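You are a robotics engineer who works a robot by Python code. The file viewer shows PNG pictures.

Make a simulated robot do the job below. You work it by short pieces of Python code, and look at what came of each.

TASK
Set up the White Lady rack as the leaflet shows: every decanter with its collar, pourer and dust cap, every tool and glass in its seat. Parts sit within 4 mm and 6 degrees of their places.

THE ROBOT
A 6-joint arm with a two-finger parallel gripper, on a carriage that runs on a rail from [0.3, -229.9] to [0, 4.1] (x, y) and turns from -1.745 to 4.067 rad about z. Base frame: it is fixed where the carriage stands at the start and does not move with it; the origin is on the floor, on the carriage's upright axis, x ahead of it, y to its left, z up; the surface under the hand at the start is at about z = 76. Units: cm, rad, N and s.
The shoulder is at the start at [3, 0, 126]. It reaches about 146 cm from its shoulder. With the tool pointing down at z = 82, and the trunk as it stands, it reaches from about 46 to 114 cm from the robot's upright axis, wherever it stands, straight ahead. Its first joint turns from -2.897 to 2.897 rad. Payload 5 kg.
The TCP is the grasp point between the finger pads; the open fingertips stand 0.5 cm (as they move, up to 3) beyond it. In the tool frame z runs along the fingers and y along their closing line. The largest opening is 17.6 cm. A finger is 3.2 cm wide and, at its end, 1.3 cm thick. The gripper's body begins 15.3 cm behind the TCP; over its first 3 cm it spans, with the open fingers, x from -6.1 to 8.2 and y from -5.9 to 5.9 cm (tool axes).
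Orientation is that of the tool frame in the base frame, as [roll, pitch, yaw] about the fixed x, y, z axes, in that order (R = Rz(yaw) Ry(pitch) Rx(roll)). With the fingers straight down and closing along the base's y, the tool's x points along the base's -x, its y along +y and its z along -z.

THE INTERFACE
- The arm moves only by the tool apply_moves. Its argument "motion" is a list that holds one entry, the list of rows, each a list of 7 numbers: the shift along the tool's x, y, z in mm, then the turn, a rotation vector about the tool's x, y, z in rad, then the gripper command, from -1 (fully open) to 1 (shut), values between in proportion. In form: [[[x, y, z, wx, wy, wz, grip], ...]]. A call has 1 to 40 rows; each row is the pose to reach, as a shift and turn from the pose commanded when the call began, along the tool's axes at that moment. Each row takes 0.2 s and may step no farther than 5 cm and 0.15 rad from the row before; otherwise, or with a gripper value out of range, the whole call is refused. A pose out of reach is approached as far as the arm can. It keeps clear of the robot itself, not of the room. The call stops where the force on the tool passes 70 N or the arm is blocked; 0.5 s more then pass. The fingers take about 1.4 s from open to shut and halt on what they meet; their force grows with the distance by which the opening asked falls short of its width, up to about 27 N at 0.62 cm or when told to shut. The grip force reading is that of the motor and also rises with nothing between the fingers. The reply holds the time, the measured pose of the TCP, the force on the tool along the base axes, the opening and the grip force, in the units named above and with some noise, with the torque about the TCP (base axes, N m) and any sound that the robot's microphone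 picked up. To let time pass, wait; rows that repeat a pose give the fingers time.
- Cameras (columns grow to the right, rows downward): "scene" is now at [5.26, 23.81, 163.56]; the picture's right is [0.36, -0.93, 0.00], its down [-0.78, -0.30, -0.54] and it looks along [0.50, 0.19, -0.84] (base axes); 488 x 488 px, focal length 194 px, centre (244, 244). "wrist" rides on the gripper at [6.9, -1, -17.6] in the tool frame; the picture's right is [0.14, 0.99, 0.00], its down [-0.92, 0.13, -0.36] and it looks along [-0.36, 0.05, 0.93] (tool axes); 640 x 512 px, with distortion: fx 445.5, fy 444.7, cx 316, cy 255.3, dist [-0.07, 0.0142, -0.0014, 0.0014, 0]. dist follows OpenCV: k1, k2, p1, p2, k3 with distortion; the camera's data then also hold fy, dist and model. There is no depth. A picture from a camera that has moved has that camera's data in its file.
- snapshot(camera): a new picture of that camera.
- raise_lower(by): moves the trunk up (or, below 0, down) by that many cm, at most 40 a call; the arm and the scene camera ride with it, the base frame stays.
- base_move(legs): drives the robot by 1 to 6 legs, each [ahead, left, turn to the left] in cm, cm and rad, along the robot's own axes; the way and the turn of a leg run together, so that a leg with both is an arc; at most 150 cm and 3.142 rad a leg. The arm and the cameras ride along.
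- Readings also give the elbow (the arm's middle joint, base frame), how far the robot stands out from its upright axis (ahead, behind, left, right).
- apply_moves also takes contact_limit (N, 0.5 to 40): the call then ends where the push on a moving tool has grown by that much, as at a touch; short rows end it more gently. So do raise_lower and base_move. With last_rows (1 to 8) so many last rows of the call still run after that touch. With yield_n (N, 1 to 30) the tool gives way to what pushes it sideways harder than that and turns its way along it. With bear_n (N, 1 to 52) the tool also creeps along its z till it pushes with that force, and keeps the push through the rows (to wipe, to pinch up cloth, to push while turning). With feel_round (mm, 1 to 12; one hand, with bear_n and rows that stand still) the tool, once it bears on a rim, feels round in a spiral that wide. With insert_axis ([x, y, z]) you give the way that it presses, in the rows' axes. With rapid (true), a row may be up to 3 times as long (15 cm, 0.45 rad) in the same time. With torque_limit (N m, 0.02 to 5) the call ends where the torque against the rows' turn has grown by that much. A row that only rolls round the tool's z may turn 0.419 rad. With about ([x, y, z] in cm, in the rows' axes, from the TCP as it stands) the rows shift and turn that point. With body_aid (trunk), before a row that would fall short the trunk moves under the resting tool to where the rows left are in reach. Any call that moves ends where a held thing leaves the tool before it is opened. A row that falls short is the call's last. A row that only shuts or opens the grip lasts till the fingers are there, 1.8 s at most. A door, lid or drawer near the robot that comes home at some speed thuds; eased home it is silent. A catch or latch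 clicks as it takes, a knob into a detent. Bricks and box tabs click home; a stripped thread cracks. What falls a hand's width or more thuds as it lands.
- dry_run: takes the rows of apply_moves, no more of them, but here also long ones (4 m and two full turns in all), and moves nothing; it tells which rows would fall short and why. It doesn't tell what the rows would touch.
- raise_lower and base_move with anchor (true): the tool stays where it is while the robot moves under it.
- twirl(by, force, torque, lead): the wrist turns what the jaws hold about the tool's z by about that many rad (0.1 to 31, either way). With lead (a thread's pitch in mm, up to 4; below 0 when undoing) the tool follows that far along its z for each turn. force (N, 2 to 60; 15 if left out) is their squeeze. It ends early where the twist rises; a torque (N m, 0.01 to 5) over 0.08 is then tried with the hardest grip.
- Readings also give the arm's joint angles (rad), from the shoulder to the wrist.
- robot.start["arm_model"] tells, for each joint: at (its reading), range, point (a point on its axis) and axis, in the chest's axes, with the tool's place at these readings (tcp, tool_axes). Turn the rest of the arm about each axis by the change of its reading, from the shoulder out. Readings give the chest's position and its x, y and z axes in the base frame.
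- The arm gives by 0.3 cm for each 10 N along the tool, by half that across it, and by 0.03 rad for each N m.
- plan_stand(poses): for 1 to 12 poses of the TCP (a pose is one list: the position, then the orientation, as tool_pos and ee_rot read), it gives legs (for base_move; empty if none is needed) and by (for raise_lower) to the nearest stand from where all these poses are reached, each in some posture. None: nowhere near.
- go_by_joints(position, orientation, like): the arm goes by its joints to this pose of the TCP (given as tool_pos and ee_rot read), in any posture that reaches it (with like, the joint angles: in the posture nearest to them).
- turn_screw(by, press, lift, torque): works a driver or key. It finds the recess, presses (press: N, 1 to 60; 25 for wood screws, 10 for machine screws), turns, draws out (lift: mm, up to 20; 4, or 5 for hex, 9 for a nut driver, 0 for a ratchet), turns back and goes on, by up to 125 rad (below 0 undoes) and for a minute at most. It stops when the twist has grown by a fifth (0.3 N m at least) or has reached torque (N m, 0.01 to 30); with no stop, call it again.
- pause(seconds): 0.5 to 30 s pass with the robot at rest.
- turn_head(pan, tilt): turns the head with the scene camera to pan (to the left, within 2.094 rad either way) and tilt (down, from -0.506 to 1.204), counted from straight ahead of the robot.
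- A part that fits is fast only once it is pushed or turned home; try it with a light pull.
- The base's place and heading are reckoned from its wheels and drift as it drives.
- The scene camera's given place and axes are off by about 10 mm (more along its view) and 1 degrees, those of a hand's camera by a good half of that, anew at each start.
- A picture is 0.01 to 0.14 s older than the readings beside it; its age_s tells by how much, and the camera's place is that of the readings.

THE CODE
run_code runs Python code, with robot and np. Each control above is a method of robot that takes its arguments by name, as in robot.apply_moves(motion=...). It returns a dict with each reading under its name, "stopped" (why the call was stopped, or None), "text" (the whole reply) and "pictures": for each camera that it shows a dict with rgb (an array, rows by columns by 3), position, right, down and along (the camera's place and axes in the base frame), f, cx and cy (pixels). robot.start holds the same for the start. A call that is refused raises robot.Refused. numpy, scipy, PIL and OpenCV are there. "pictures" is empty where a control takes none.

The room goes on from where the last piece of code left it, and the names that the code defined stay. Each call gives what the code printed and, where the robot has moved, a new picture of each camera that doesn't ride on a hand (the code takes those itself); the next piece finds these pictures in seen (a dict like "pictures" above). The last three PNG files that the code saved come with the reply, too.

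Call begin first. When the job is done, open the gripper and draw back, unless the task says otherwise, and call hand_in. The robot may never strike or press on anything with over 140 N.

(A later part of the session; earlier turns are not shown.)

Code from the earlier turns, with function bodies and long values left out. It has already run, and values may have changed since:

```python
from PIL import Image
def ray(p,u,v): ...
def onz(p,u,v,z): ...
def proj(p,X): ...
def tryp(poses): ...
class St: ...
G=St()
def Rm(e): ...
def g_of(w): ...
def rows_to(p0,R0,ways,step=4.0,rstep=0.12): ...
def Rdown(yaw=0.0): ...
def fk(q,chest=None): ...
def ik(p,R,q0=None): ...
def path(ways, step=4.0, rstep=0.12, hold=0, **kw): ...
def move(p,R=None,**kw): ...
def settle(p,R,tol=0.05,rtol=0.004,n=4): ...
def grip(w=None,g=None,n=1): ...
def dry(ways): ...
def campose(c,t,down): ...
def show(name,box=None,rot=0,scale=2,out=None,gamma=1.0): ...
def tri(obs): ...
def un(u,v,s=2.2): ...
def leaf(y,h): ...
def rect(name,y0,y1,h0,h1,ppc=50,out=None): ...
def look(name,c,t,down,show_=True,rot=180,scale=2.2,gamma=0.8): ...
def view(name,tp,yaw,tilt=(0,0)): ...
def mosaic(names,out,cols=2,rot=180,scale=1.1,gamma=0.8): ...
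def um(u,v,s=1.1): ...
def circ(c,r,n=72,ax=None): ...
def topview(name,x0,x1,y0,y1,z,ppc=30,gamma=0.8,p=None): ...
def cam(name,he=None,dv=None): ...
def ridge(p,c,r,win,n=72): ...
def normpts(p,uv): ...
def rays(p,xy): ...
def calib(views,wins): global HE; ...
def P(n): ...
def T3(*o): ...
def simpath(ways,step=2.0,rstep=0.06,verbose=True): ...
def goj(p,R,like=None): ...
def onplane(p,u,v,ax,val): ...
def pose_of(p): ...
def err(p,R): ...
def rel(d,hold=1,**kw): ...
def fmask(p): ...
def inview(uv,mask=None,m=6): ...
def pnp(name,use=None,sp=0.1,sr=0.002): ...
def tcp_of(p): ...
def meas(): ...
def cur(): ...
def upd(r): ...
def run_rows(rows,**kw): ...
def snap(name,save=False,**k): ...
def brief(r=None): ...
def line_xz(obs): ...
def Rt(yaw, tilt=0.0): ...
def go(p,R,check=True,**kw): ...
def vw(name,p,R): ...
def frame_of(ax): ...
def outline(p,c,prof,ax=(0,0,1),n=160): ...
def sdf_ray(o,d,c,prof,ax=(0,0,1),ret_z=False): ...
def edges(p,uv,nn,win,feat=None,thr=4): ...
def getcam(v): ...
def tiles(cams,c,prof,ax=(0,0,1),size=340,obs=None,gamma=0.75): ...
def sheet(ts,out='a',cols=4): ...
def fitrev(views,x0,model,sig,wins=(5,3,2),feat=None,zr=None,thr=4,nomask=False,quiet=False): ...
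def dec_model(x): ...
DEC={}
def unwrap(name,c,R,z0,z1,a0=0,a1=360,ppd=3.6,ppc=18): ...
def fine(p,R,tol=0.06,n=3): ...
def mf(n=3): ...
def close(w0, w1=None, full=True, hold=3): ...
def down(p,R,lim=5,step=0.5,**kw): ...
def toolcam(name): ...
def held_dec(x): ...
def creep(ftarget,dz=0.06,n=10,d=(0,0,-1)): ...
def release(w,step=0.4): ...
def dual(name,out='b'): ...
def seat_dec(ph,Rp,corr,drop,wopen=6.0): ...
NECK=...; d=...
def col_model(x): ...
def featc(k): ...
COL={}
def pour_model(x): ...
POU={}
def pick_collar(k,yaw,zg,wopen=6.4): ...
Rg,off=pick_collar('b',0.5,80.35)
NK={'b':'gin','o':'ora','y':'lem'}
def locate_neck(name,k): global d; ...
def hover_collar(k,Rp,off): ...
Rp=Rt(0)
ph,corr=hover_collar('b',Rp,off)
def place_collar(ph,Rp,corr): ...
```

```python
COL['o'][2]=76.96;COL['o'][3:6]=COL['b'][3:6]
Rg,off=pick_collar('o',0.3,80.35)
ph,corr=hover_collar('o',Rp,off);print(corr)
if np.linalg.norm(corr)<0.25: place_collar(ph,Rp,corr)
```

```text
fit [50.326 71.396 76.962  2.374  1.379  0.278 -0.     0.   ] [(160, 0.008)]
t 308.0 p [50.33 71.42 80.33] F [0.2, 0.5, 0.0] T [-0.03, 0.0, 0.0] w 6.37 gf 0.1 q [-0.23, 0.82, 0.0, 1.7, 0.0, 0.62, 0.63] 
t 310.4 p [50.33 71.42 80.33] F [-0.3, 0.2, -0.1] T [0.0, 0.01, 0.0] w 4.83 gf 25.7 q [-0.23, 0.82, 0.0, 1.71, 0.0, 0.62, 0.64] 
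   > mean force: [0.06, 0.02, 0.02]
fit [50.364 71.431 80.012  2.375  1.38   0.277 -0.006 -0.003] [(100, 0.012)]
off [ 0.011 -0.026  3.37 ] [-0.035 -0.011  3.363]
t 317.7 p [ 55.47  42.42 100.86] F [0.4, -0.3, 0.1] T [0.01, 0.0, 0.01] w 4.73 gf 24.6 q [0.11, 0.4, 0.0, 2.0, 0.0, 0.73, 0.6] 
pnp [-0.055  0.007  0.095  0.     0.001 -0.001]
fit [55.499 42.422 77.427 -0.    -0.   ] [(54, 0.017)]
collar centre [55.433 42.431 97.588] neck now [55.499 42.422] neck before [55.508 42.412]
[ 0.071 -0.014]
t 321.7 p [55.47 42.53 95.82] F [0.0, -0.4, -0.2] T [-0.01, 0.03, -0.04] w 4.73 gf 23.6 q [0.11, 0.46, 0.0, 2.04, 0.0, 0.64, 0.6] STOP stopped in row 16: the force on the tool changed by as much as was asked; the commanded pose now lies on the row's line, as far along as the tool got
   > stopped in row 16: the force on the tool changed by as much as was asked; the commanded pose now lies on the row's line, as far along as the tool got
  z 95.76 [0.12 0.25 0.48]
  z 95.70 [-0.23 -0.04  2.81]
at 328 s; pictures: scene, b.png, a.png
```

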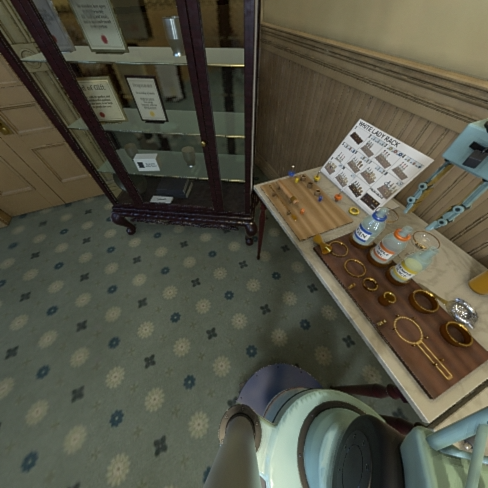

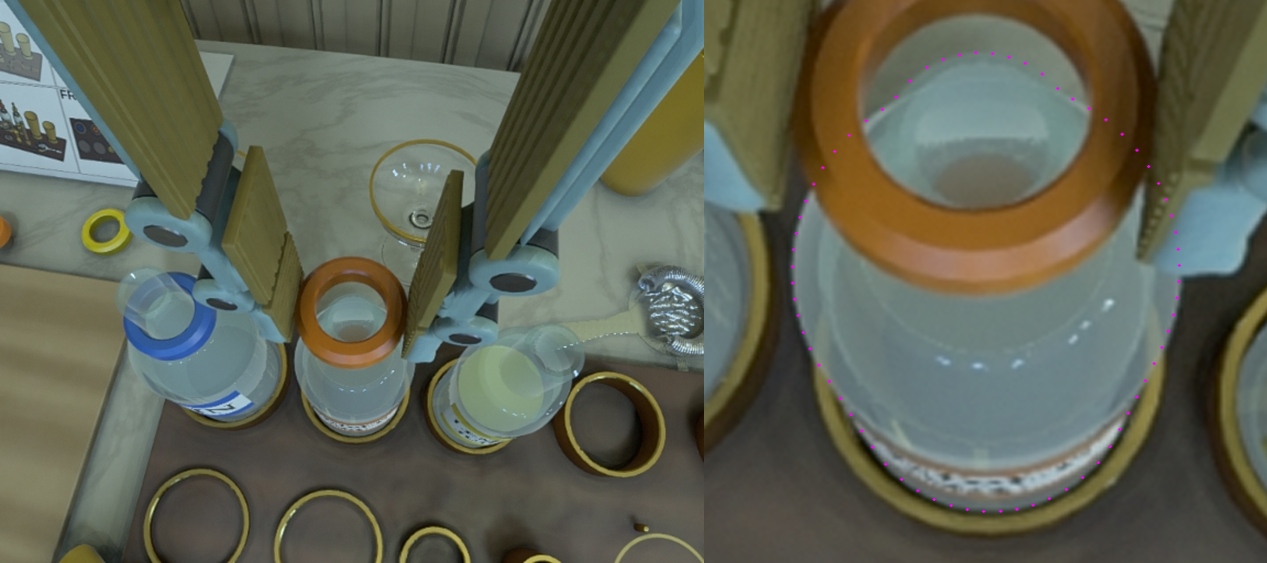

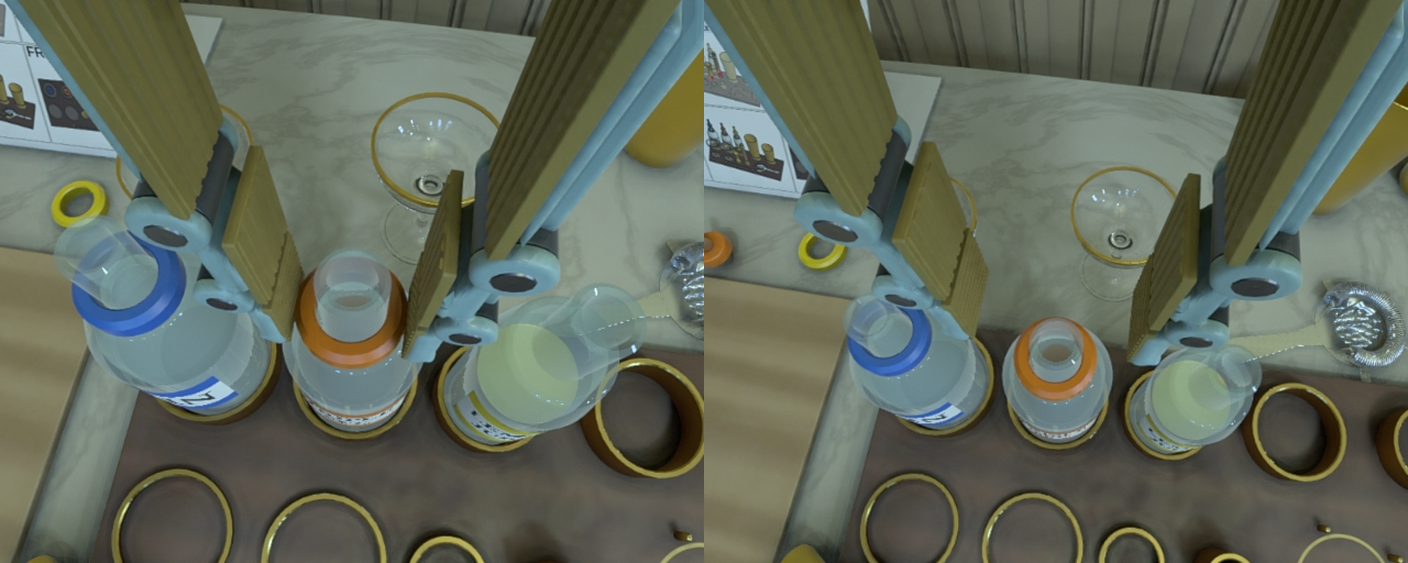

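```python
COL['y'][2]=75.95;COL['y'][3:6]=COL['b'][3:6]
Rg,off=pick_collar('y',-0.5,79.35)
go([*G.p[:2],104],Rg,step=3)
ph,corr=hover_collar('y',Rp,off);print(corr)
if np.linalg.norm(corr)<0.25: place_collar(ph,Rp,corr)
```

```text
fit [67.324 68.62  75.95   2.37   1.378  0.279  0.    -0.   ] [(157, 0.016)]
t 335.2 p [67.29 68.6  79.36] F [0.2, -0.5, 0.1] T [0.02, 0.01, 0.01] w 6.41 gf 0.2 q [-0.06, 0.93, 0.0, 1.45, 0.0, 0.76, 1.27] 
t 337.8 p [67.29 68.6  79.36] F [-0.1, 0.1, 0.5] T [-0.04, 0.01, -0.02] w 4.72 gf 25.0 q [-0.06, 0.93, 0.0, 1.45, 0.0, 0.76, 1.26] 
   > mean force: [0.07, -0.03, 0.03]
fit [67.29  68.62  78.92   2.373  1.379  0.278 -0.005  0.001] [(90, 0.016)]
off [-0.021  0.033  3.406] [-0.005 -0.015  3.403]
t 346.7 p [ 55.38  33.2  100.95] F [-0.2, -0.2, 0.2] T [0.04, -0.04, 0.0] w 4.72 gf 24.2 q [0.23, 0.35, 0.0, 2.1, -0.0, 0.69, 0.47] 
pnp [ 0.01  -0.013  0.069  0.001 -0.001  0.   ]
fit [55.322 33.235 77.388 -0.     0.   ] [(48, 0.018)]
collar centre [55.417 33.198 97.628] neck now [55.322 33.235] neck before [55.383 33.213]
[-0.064  0.026]
t 350.5 p [55.41 33.24 95.97] F [0.1, -0.4, 0.1] T [0.0, -0.01, 0.03] w 4.72 gf 24.3 q [0.23, 0.41, 0.0, 2.14, -0.0, 0.58, 0.48] STOP stopped in row 16: the force on the tool changed by as much as was asked; the commanded pose now lies on the row's line, as far along as the tool got
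   > stopped in row 16: the force on the tool changed by as much as was asked; the commanded pose now lies on the row's line, as far along as the tool got
  z 95.91 [ 0.21 -0.31 -0.12]
  z 95.85 [-0.17 -0.29  2.65]
at 356 s; pictures: scene, b.png, a.png
```

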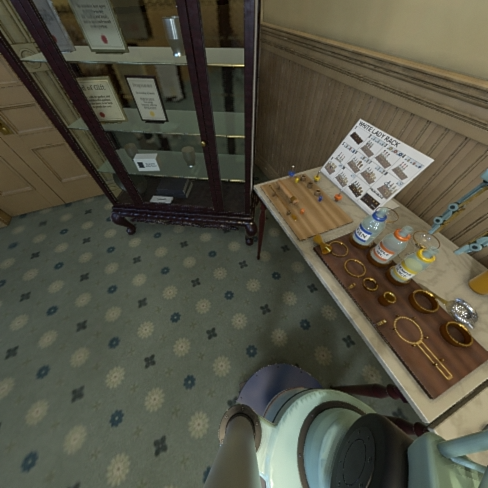

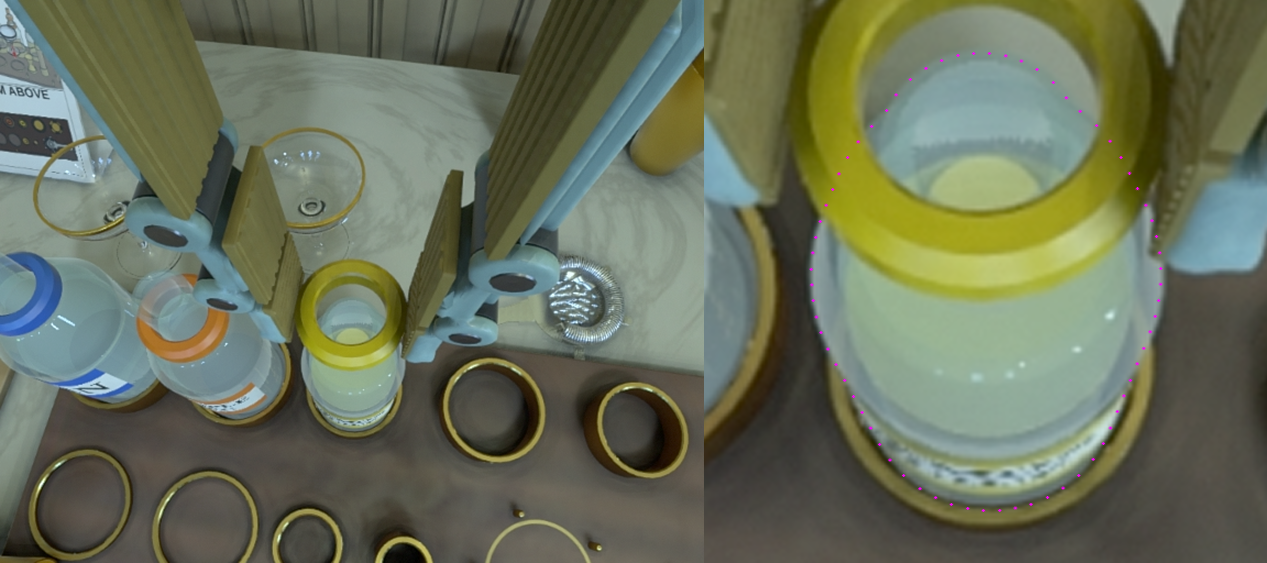

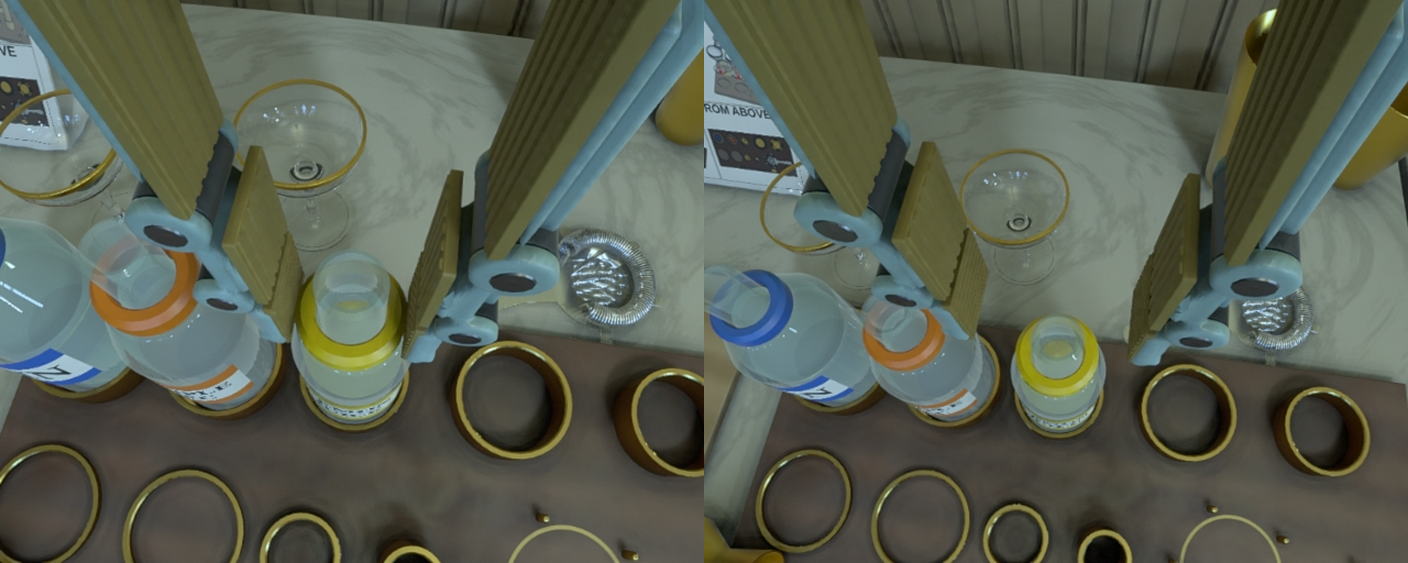

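```python
sc=seen['scene']
for u,v in[(250,243),(132,238),(250,222),(118,215)]: print(onz(sc,u,v,0),onz(sc,u,v,15))
go([50,60,106],Rt(0));grip(g=-1)
go([48,76,100],Rt(0.3,0.3))
def look2(name,c,t):
    pp,RR=campose(c,t,[0,0,1]);print(pp);vw(name,pp,RR)
look2('p1',[40.5,70,95],[64.7,79.5,79.5])
go(G.p+[0,0,6],G.R)
look2('p2',[42,80,97],[60,98,79.5])
show('p1',rot=180,scale=2.2,gamma=.8,out='a');show('p2',rot=180,scale=2.2,gamma=.8,out='b')
```

```text
[ 35.514 120.39    0.   ] [ 30.643 110.68   15.   ]
[-64.396 170.46    0.   ] [-59.001 155.605  15.   ]
[ 46.407 144.126   0.   ] [ 40.417 131.976  15.   ]
[-74.914 207.785   0.   ] [-68.438 189.095  15.   ]
[55.7  75.97 85.42]
p1 [55.77 75.98 85.49] [-0.36  0.75  0.    1.96 -1.82  0.42  2.56]
[53.083 91.087 86.386]
p2 [53.1  91.17 86.5 ] [-0.38  0.81  0.    1.71 -1.32  0.18  1.71]
at 366 s; pictures: scene, a.png, b.png
```

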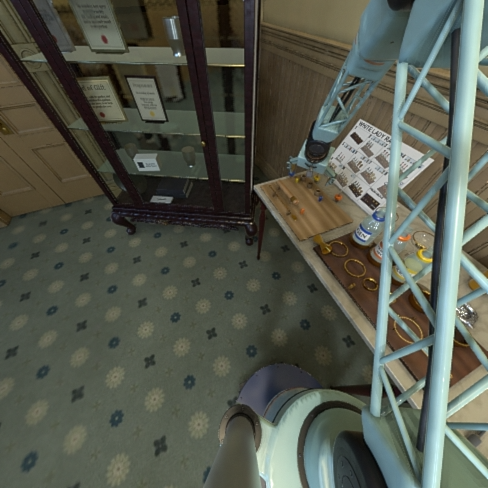

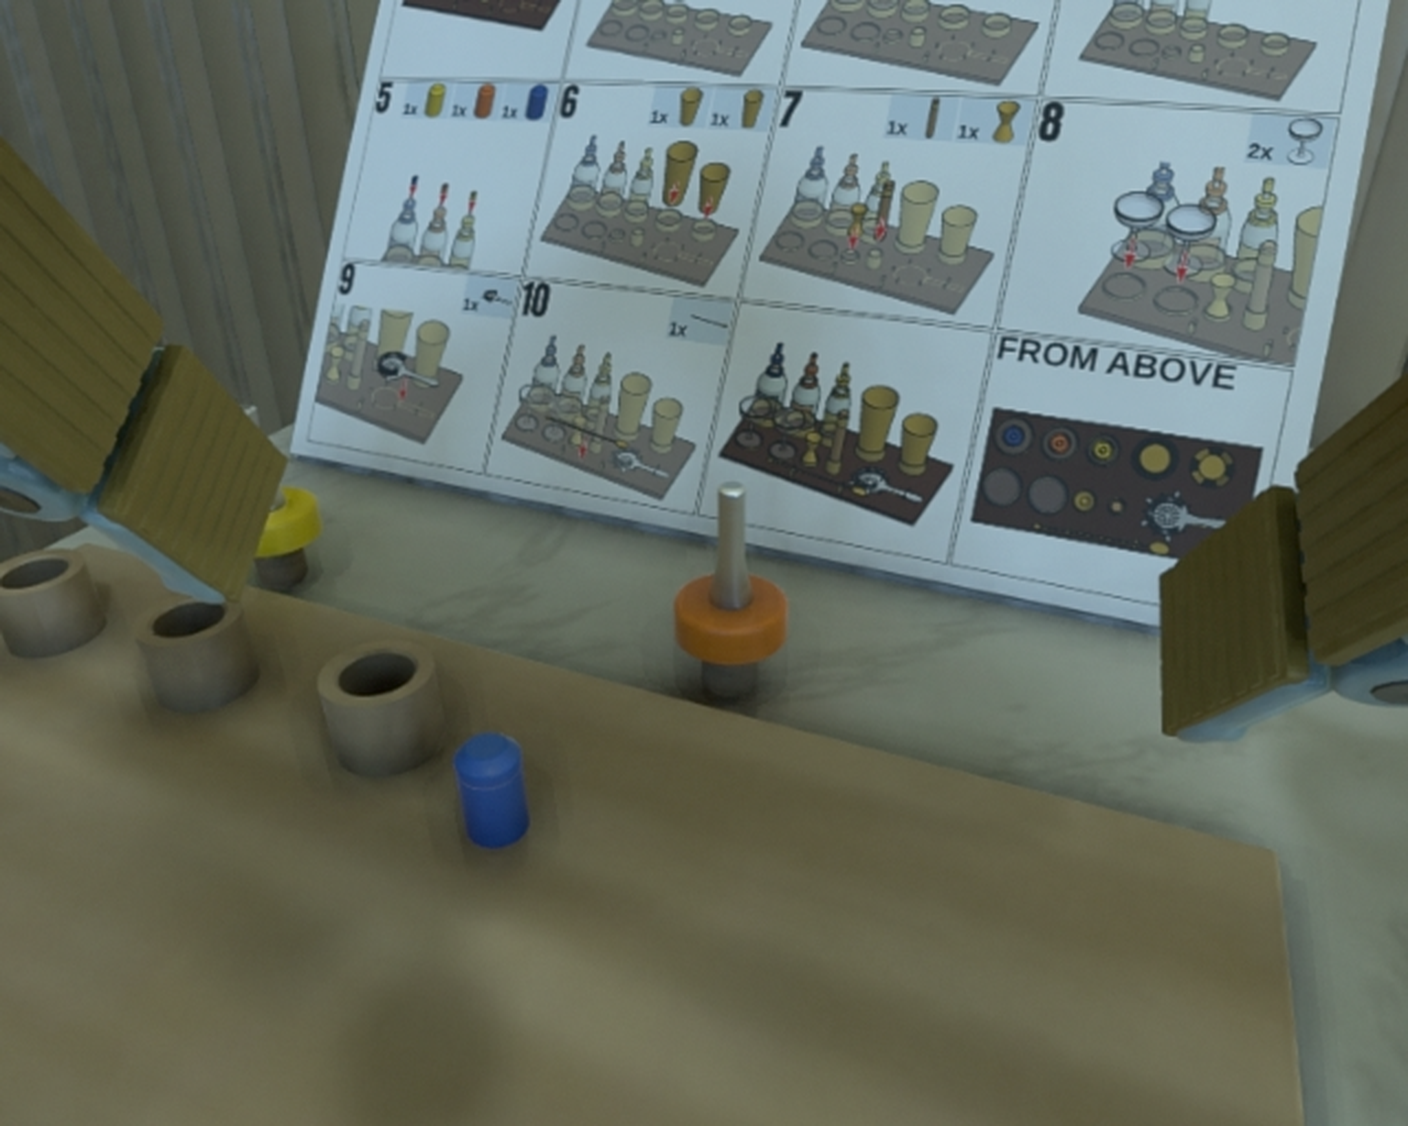

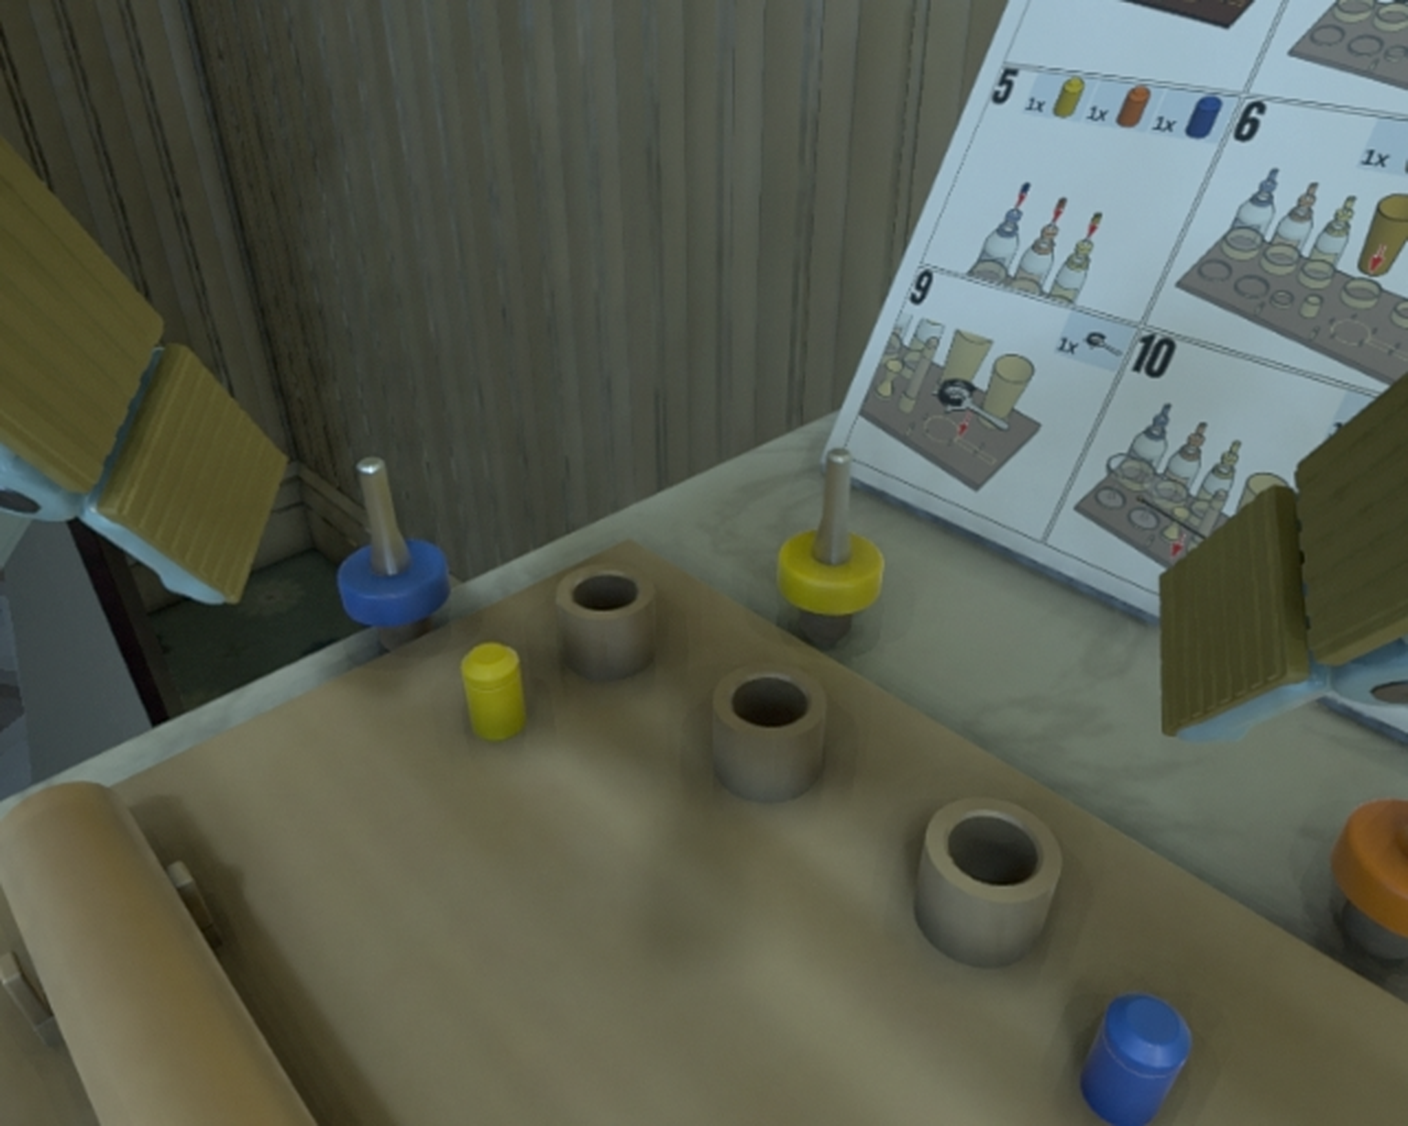

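```python
def pour_prof(s): # rc0,rc1,h1,R,h2,rs0,rs1,H
    return [(0,s[0]-.15),(0.3,s[0]),(s[2]-1e-3,s[1]),(s[2],s[3]-.15),(s[2]+.15,s[3]),(s[4]-.15,s[3]),(s[4],s[3]-.15),(s[4]+1e-3,s[5]+.1),(s[4]+1.2,s[5]-.07),(s[7]-.1,s[6]),(s[7],s[6]-.1)]
def pour_model(x): return np.array(x[:3]),pour_prof(x[3:11]),(0,0,1)
ts=[]
for k,vs in[('o',['p1','m2','m3','c14']),('y',['p2','m2','m3','l0']),('b',['p2','m3','c1'])]:
    POU[k]=fitrev(vs,[*POU[k][:2],76.0,0.85,0.95,2.2,1.7,3.55,0.5,0.36,7.1],pour_model,[.2,.2,.1,.1,.1,.2,.1,.2,.1,.05,.15],wins=(3,2,2),thr=3);ts+=tiles(*G.fit[:4])
sheet(ts,'a')
def cap_model(x): # x,y,z0,R,H,ch
    return np.array(x[:3]),[(0,x[3]),(x[4]-x[5],x[3]),(x[4],x[3]-x[5])],(x[6],x[7],1)
CAP={};ts=[]
for k,x0,vs in[('b',[55.95,81.6],['p1','p2','m2','m3','c1','c11']),('y',[53.25,99.8],['p2','m3','m1','c1','c11']),('o',[42.2,77.55],['m2','m3','c1','c4','c14','c12'])]:
    CAP[k]=fitrev(vs,x0+[77,0.75,2.6,0.25,0,0],cap_model,[.3,.3,.2,.1,.3,.1,.002,.002],feat=featc(k),wins=(5,3,2));ts+=tiles(*G.fit[:4],size=230)
sheet(ts,'b',6)
```

```text
fit [64.751 78.77  75.952  0.861  0.955  1.976  1.693  3.386  0.481  0.368  7.15 ] [(144, 0.015), (117, 0.024), (146, 0.016), (79, 0.062)]
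fit [64.376 96.682 75.953  0.796  0.962  2.189  1.72   3.534  0.487  0.368  6.93 ] [(146, 0.021), (134, 0.014), (126, 0.018), (132, 0.01)]
fit [ 53.591 106.166  76.021   0.795   0.948   2.223   1.713   3.606   0.507   0.369   7.036] [(139, 0.024), (117, 0.015), (95, 0.035)]
fit [55.817 81.603 77.063  0.761  2.577  0.246 -0.     0.   ] [(111, 0.013), (95, 0.026), (63, 0.019), (71, 0.032), (40, 0.115), (53, 0.031)]
fit [53.092 99.718 77.29   0.755  2.556  0.263  0.    -0.   ] [(94, 0.01), (68, 0.015), (47, 0.087), (53, 0.123), (48, 0.039)]
fit [42.165 77.594 77.244  0.764  2.537  0.275  0.    -0.   ] [(67, 0.036), (88, 0.021), (45, 0.093), (57, 0.01), (53, 0.033), (62, 0.017)]
at 366 s; pictures: a.png, b.png
```

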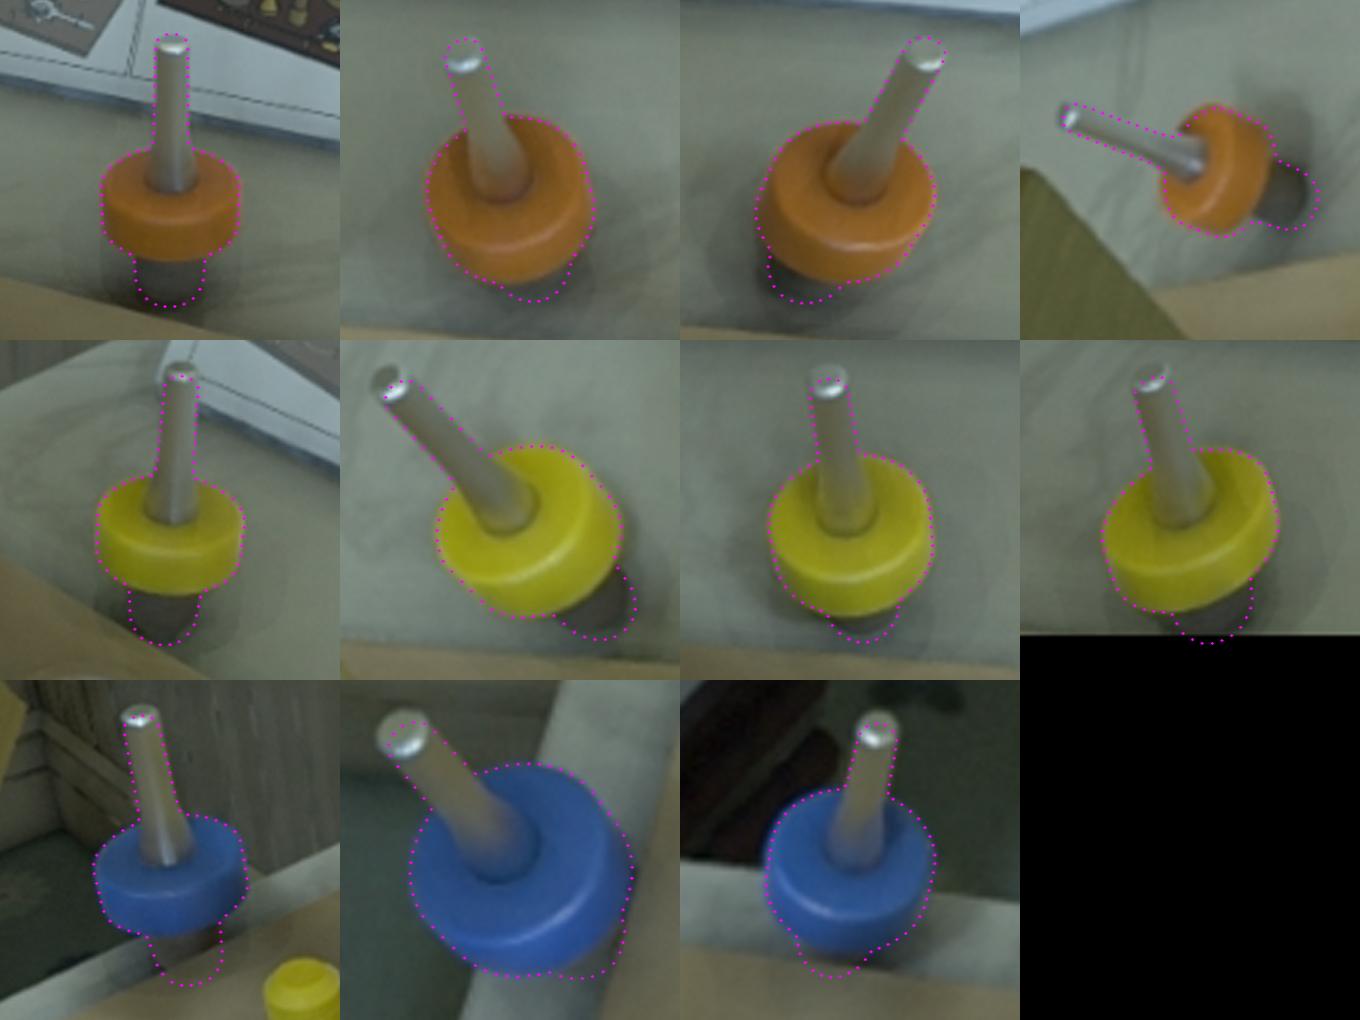

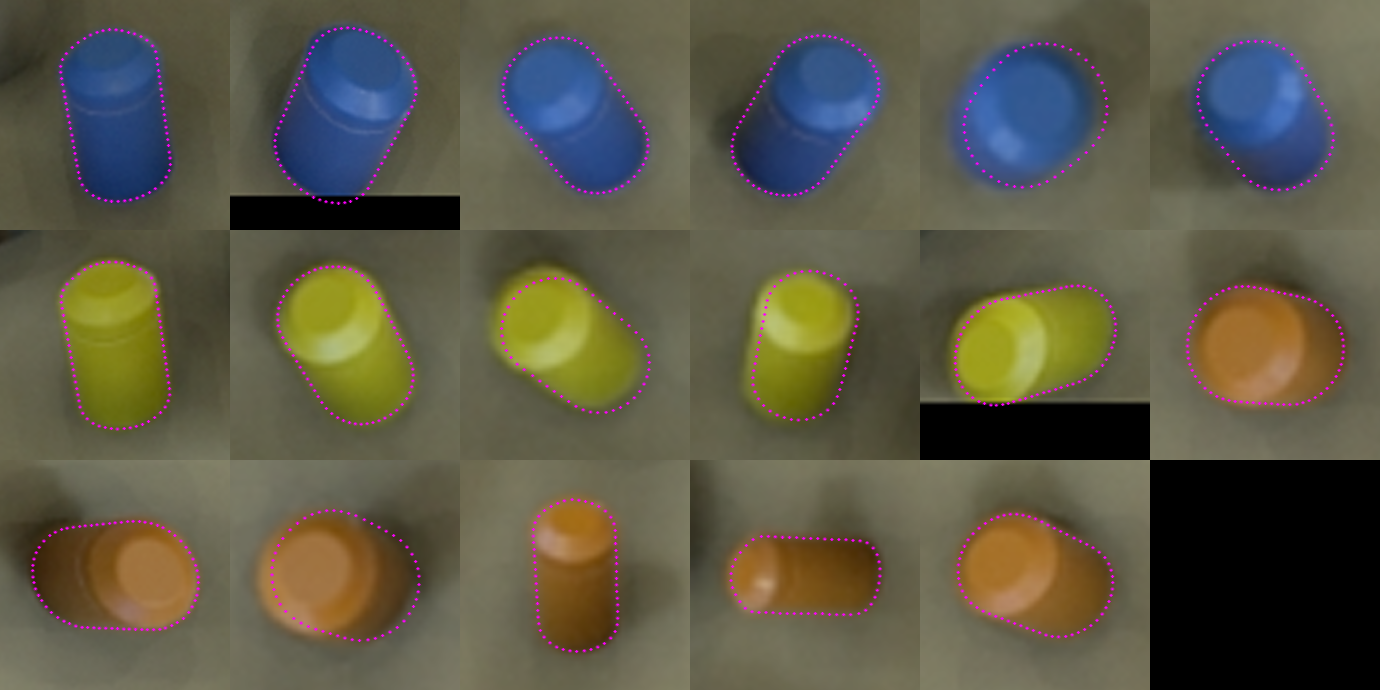

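```python
PS=[0.85,0.95,2.2,1.71,3.58,0.49,0.37,7.2]
def pm(x): return np.array(x[:3]),pour_prof(PS),(x[3],x[4],1)
def discm(x): return np.array(x[:3]),[(PS[2],PS[3]-.15),(PS[2]+.15,PS[3]),(PS[4]-.15,PS[3]),(PS[4],PS[3]-.15)],(x[3],x[4],1)
def ovl(name,x,model=None,size=340):
    c,prof,ax=(model or pm)(x);return tiles([name],c,prof,ax,size=size)
def hover_pourer(k,Rg,pg_off,wopen=5.4,up=6):
    c=np.array([*POU[k][:2],75.95]);pg=c+pg_off
    go(pg+[0,0,14],Rg);grip(w=wopen);go(pg+[0,0,up],Rg,step=2);fine(pg+[0,0,up],Rg);snap('q1')
    x=fitrev(['q1'],[*c,0,0],discm,[.3,.3,.02,.002,.002],feat=featc(k),wins=(6,3,2));t=ovl('q1',x)
    pg=x[:3]+pg_off;go(pg+[0,0,2.2],Rg,step=1.5);fine(pg+[0,0,2.2],Rg);snap('q2')
    x=fitrev(['q2'],x,discm,[.3,.3,.02,.002,.002],feat=featc(k),wins=(4,3,2));t+=ovl('q2',x)
    sheet(t,'a',2);return x
def take_pourer(k,Rg,pg_off,x):
    pg=x[:3]+pg_off
    r=down(pg,Rg,lim=3,step=0.5);assert not r['stopped']
    close(3.3);brief();assert 3.1<G.last['grip_width']<3.7
    off=Rg.T@(x[:3]-G.p)
    go(pg+[0,0,4],Rg,step=1);snap('q3')
    y=fitrev(['q3'],[*(G.p+Rg@off),0,0],pm,[.2,.2,.03,.02,.02],wins=(3,2,2),thr=3);t=ovl('q3',y,size=563)
    Image.fromarray(np.hstack([np.array(show('q3',rot=180,scale=1.1,gamma=.8,out='b')),t[-1]])).save('b.png')
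    ax=np.array([y[3],y[4],1]);print('off',off,G.Ra.T@(y[:3]-G.p))
    return G.Ra.T@(y[:3]-G.p),G.Ra.T@ax/np.linalg.norm(ax)
go(G.p+[0,0,8],G.R)
Rg=Rt(0.2);pg_off=np.array([0,0,4.9])
go([56,86,97],Rt(0.6,0.2))
x=hover_pourer('o',Rg,pg_off)
assert np.linalg.norm(x[:2]-POU['o'][:2])<0.3
off,axt=take_pourer('o',Rg,pg_off,x)
```

```text
fit [64.73  78.781 75.951  0.     0.   ] [(144, 0.006)]
fit [64.676 78.77  75.952 -0.     0.   ] [(148, 0.004)]
t 379.1 p [64.68 78.77 80.84] F [0.6, -0.6, 0.1] T [-0.03, -0.03, 0.02] w 3.47 gf 26.8 q [-0.15, 0.99, 0.0, 1.26, 0.0, 0.89, 0.66] 
   > mean force: [-0.14, -0.13, 0.16]
fit [64.63  78.685 79.989  0.006  0.006] [(85, 0.009)]
off [ 0.005 -0.002  4.888] [ 0.013 -0.016  4.89 ]
at 381 s; pictures: scene, a.png, b.png
```

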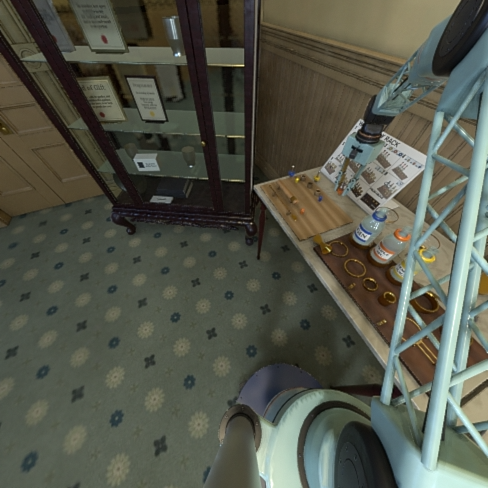

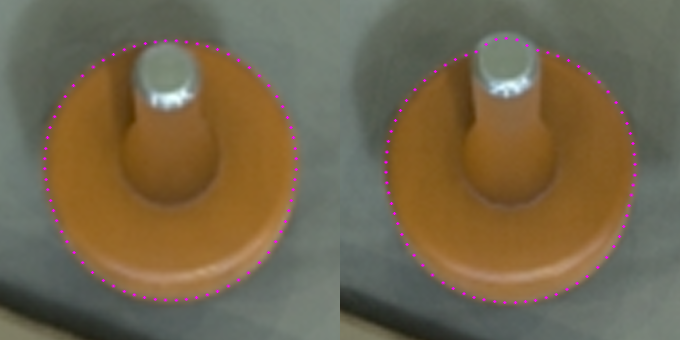

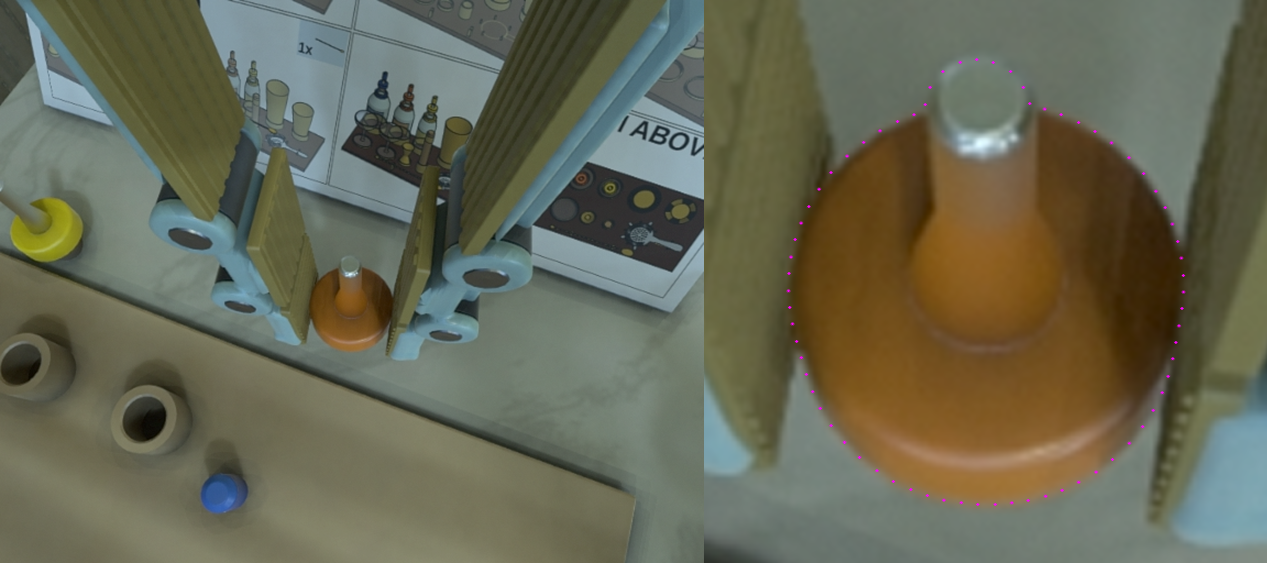

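```python
def hover_over(k,Rp,off,zbot,safe):
    n=NECK[NK[k]];ph=np.array([n[0],n[1],zbot])-Rp@off
    go([*G.p[:2],safe],G.R,step=3)
    go([*ph[:2],safe],Rp,step=3);go(ph,Rp,step=1.5);fine(ph,Rp);snap('k3');brief()
    tv,x=locate_neck('k3',k);cc=tv+G.Ra@off
    print('part base',cc,'neck now',x[:2],'neck before',n[:2]);dual('k3')
    return ph,(2*x[:2]+n[:2])/3-cc[:2]
Rp=Rt(0);ph,corr=hover_over('o',Rp,off,97.4,108);print(corr)
if np.linalg.norm(corr)<0.25:
    t=ph+[*corr,0];go(t-[0,0,.25],Rp)
    r=down(t-[0,0,3.4],Rp,lim=3,step=0.3);brief();print('went',t[2]-G.p[2],'expected 2.9');print(mf())
    snap('k4');show('k4',rot=180,scale=1.3,gamma=.8,out='a')
```

```text
t 388.2 p [ 55.52  42.43 102.29] F [0.4, -0.7, -0.1] T [0.02, 0.01, 0.02] w 3.47 gf 26.6 q [0.11, 0.39, 0.0, 1.99, -0.0, 0.76, 0.6] 
pnp [0.    0.052 0.012 0.    0.    0.001]
fit [55.479 42.411 77.426 -0.    -0.   ] [(52, 0.016)]
part base [55.489 42.468 97.409] neck now [55.479 42.411] neck before [55.508 42.412]
[-0.    -0.057]
t 391.6 p [55.52 42.43 99.52] F [-0.4, 0.0, 1.0] T [-0.09, 0.07, -0.01] w 3.47 gf 26.3 q [0.11, 0.42, 0.0, 2.01, -0.0, 0.71, 0.6] STOP stopped in row 11: the force on the tool changed by as much as was asked; the commanded pose now lies on the row's line, as far along as the tool got
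   > heard: snap
   > stopped in row 11: the force on the tool changed by as much as was asked; the commanded pose now lies on the row's line, as far along as the tool got
went 2.768824589368748 expected 2.9
[-1.5  -0.78  0.76]
at 392 s; pictures: scene, b.png, a.png
```

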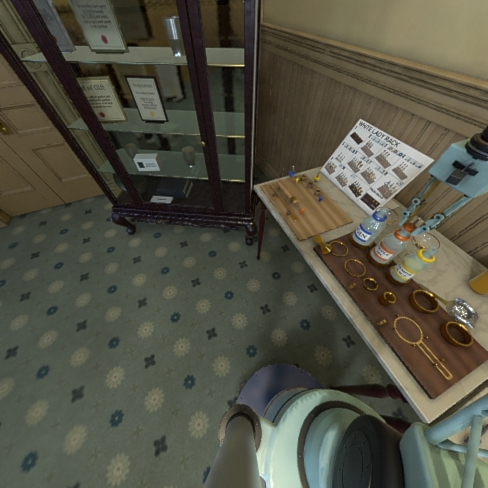

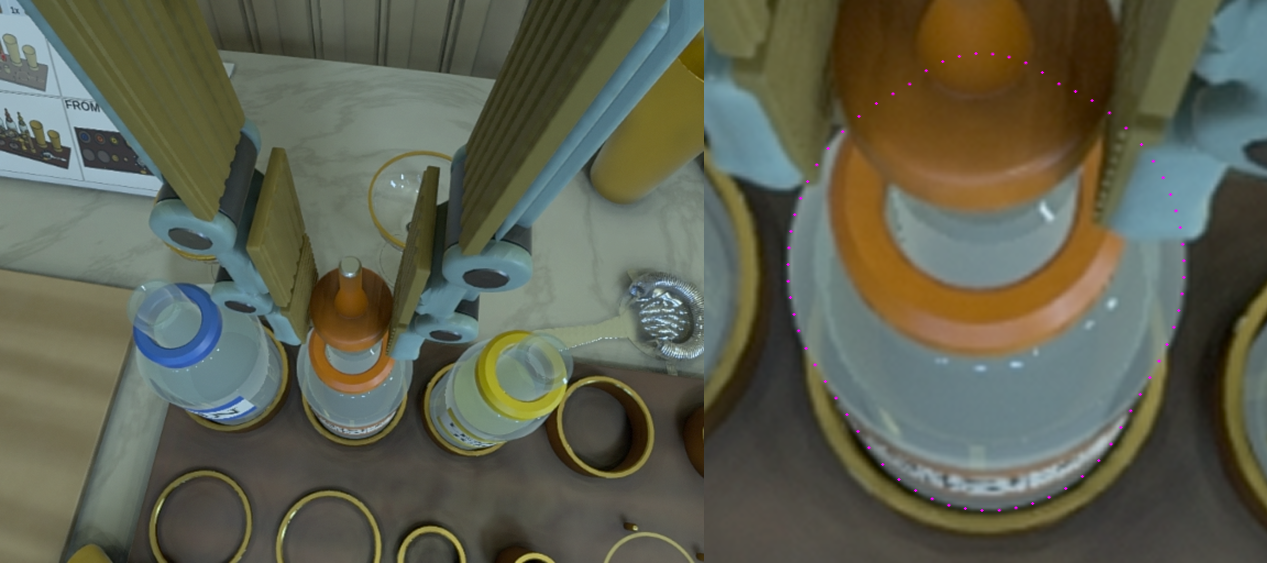

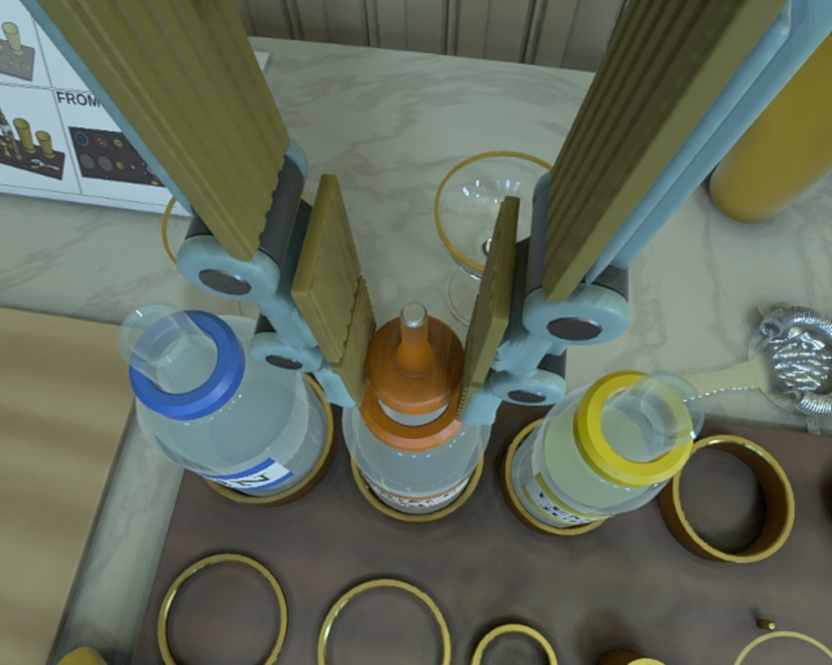

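```python
def press_test(fp=6,pull=2.0):
    z0=G.p[2];creep(fp,dz=0.08,n=8);zp=G.p[2]
    held=False
    for i in range(8):
        p0,R0=cur();r=run_rows([[*map(float,R0.T@np.array([0,0,0.8])),0,0,0,G.grip]]*5);f=np.array(r['mean force']);print('  up z %.2f'%G.p[2],f,[l for l in r['text'].split('\n') if 'heard' in l])
        if f[2]<-pull: held=True;break
    print('held by the fit:',held)
    creep(0.5,dz=0.08,n=8);return held
press_test()
release(5.4);go([*G.p[:2],110],Rp,step=2);snap('k5');show('k5',rot=180,scale=1.3,gamma=.8,out='a')
```

```text
z 99.44 [-1.12 -0.16  2.78]
  z 99.36 [-1.62 -1.52  4.99]
  z 99.28 [-1.24 -1.19  5.14]
  z 99.20 [-2.17 -0.27  7.85]
  up z 99.28 [-2.51 -0.15  7.82] []
  up z 99.36 [-1.55 -0.01  5.18] []
  up z 99.44 [-1.04  0.08  2.49] []
  up z 99.52 [-1.08 -0.18  0.06] []
  up z 99.60 [-0.86 -0.02 -0.36] []
  up z 99.68 [-0.67  0.33 -2.65] []
held by the fit: True
  z 99.60 [-0.97  0.04 -2.92]
  z 99.52 [-1.18  0.13 -0.13]
  z 99.44 [-1.03  0.32  2.68]
at 410 s; pictures: scene, a.png
```

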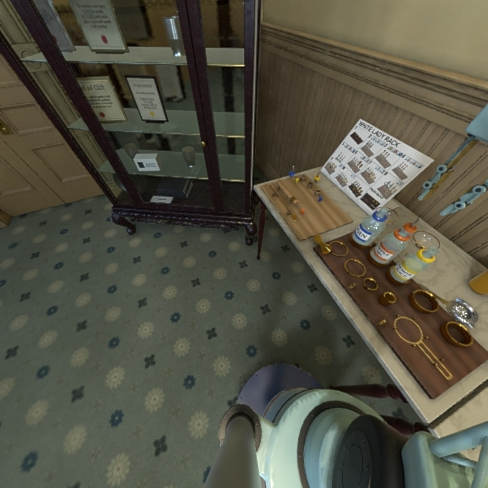

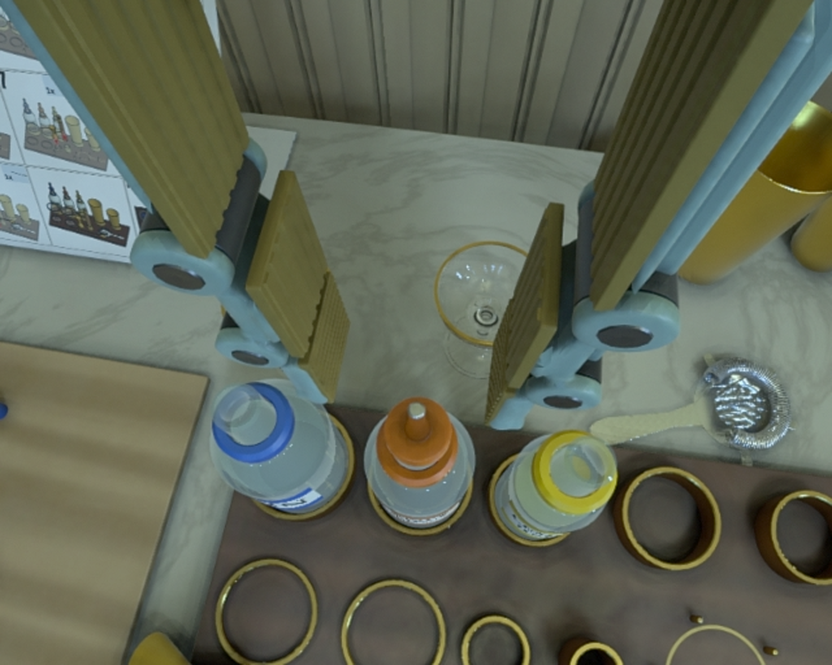

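```python
Rg=Rt(0.6,0.25);pg_off=np.array([0,0,2.89])-2.1*Rg[:,2]
go([52,75,110],Rt(0.4,0.2));go([58,88,98],Rg)
x=hover_pourer('y',Rg,pg_off);brief()
assert np.linalg.norm(x[:2]-POU['y'][:2])<0.3
off,axt=take_pourer('y',Rg,pg_off,x);print(Rg@axt)
```

```text
fit [64.49  96.761 75.949  0.     0.   ] [(149, 0.009)]
fit [64.557 96.773 75.947  0.     0.   ] [(149, 0.006)]
t 418.9 p [64.06 96.47 83.07] F [0.7, -0.5, -1.0] T [0.02, -0.03, 0.0] w 5.36 gf 0.1 q [-0.29, 1.07, 0.0, 1.03, -0.13, 0.81, 0.48] 
t 423.0 p [64.13 96.48 80.83] F [0.3, 0.1, 0.0] T [0.02, 0.0, 0.0] w 3.5 gf 26.7 q [-0.29, 1.09, 0.0, 1.03, -0.13, 0.78, 0.48] 
   > mean force: [0.01, 0.1, -0.14]
fit [64.385 96.689 80.006  0.003 -0.001] [(84, 0.009)]
off [ 0.706 -0.002  4.858] [ 0.838 -0.017  4.828]
[0.002 0.001 1.   ]
at 425 s; pictures: scene, a.png, b.png
```

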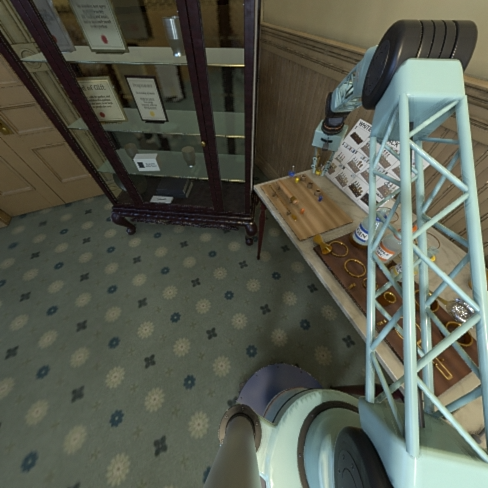

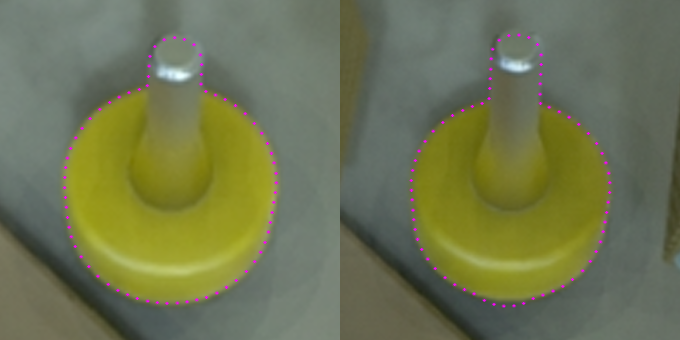

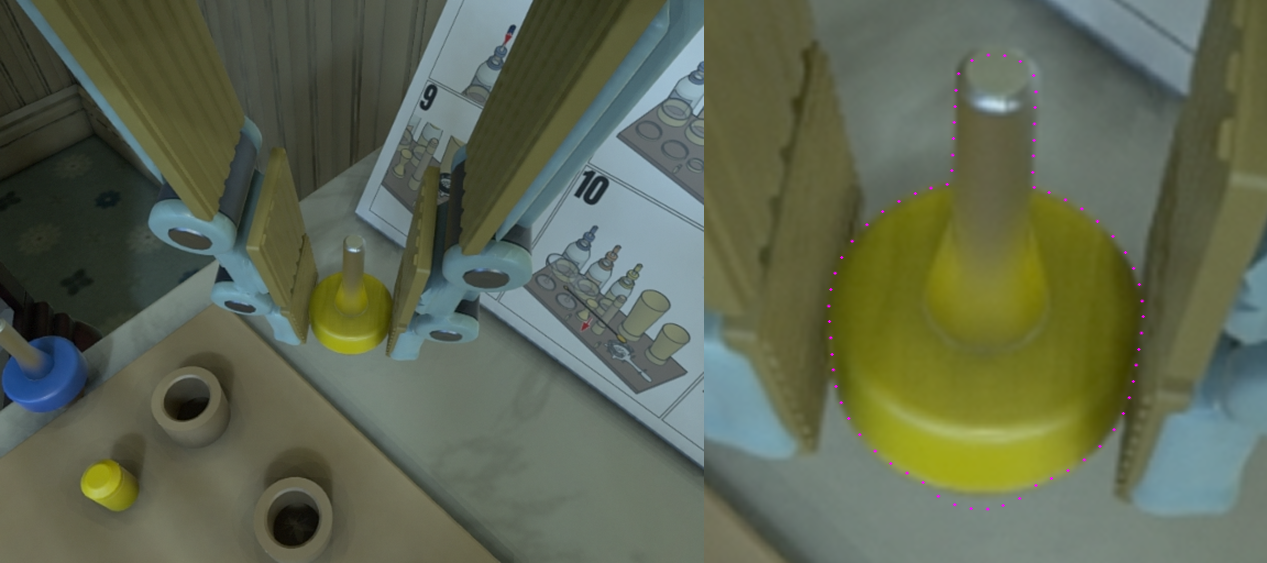

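```python
off=np.array([0.8,-0.01,4.84])
go([60,90,96],Rg,step=2.5);go([52,70,110],Rt(0.3,0.25),step=3)
def insert_pourer(k,Rp,off):
    ph,corr=hover_over(k,Rp,off,97.4,110);print(corr)
    assert np.linalg.norm(corr)<0.25
    t=ph+[*corr,0];go(t-[0,0,.25],Rp)
    r=down(t-[0,0,3.4],Rp,lim=3,step=0.3);brief();print('went',t[2]-G.p[2],'expected 2.8');print(mf())
    snap('k4');show('k4',rot=180,scale=1.3,gamma=.8,out='a');return t[2]-G.p[2],'snap' in r['text']
Rp=Rt(0,0.25);print(insert_pourer('y',Rp,off))
```

```text
t 426.3 p [60.76 91.28 93.87] F [-1.9, -0.8, 2.2] T [0.01, -0.06, 0.0] w 0.0 gf 20.3 q [-0.29, 0.88, 0.0, 1.23, -0.13, 0.79, 0.48] STOP stopped in row 7: the held thing left the tool; the commanded pose is now the measured one
   > heard: thud
   > stopped in row 7: the held thing left the tool; the commanded pose is now the measured one
Traceback (most recent call last):
  File "code54", line 3, in <module>
    go([60,90,96],Rg,step=2.5);go([52,70,110],Rt(0.3,0.25),step=3)
    ~~^^^^^^^^^^^^^^^^^^^^^^^^
  File "code27", line 12, in go
    if r['stopped'] and 'contact_limit' not in kw: brief();raise RuntimeError('stopped')
                                                           ^^^^^^^^^^^^^^^^^^^^^^^^^^^^^
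RuntimeError: stopped
at 426 s; pictures: scene
```

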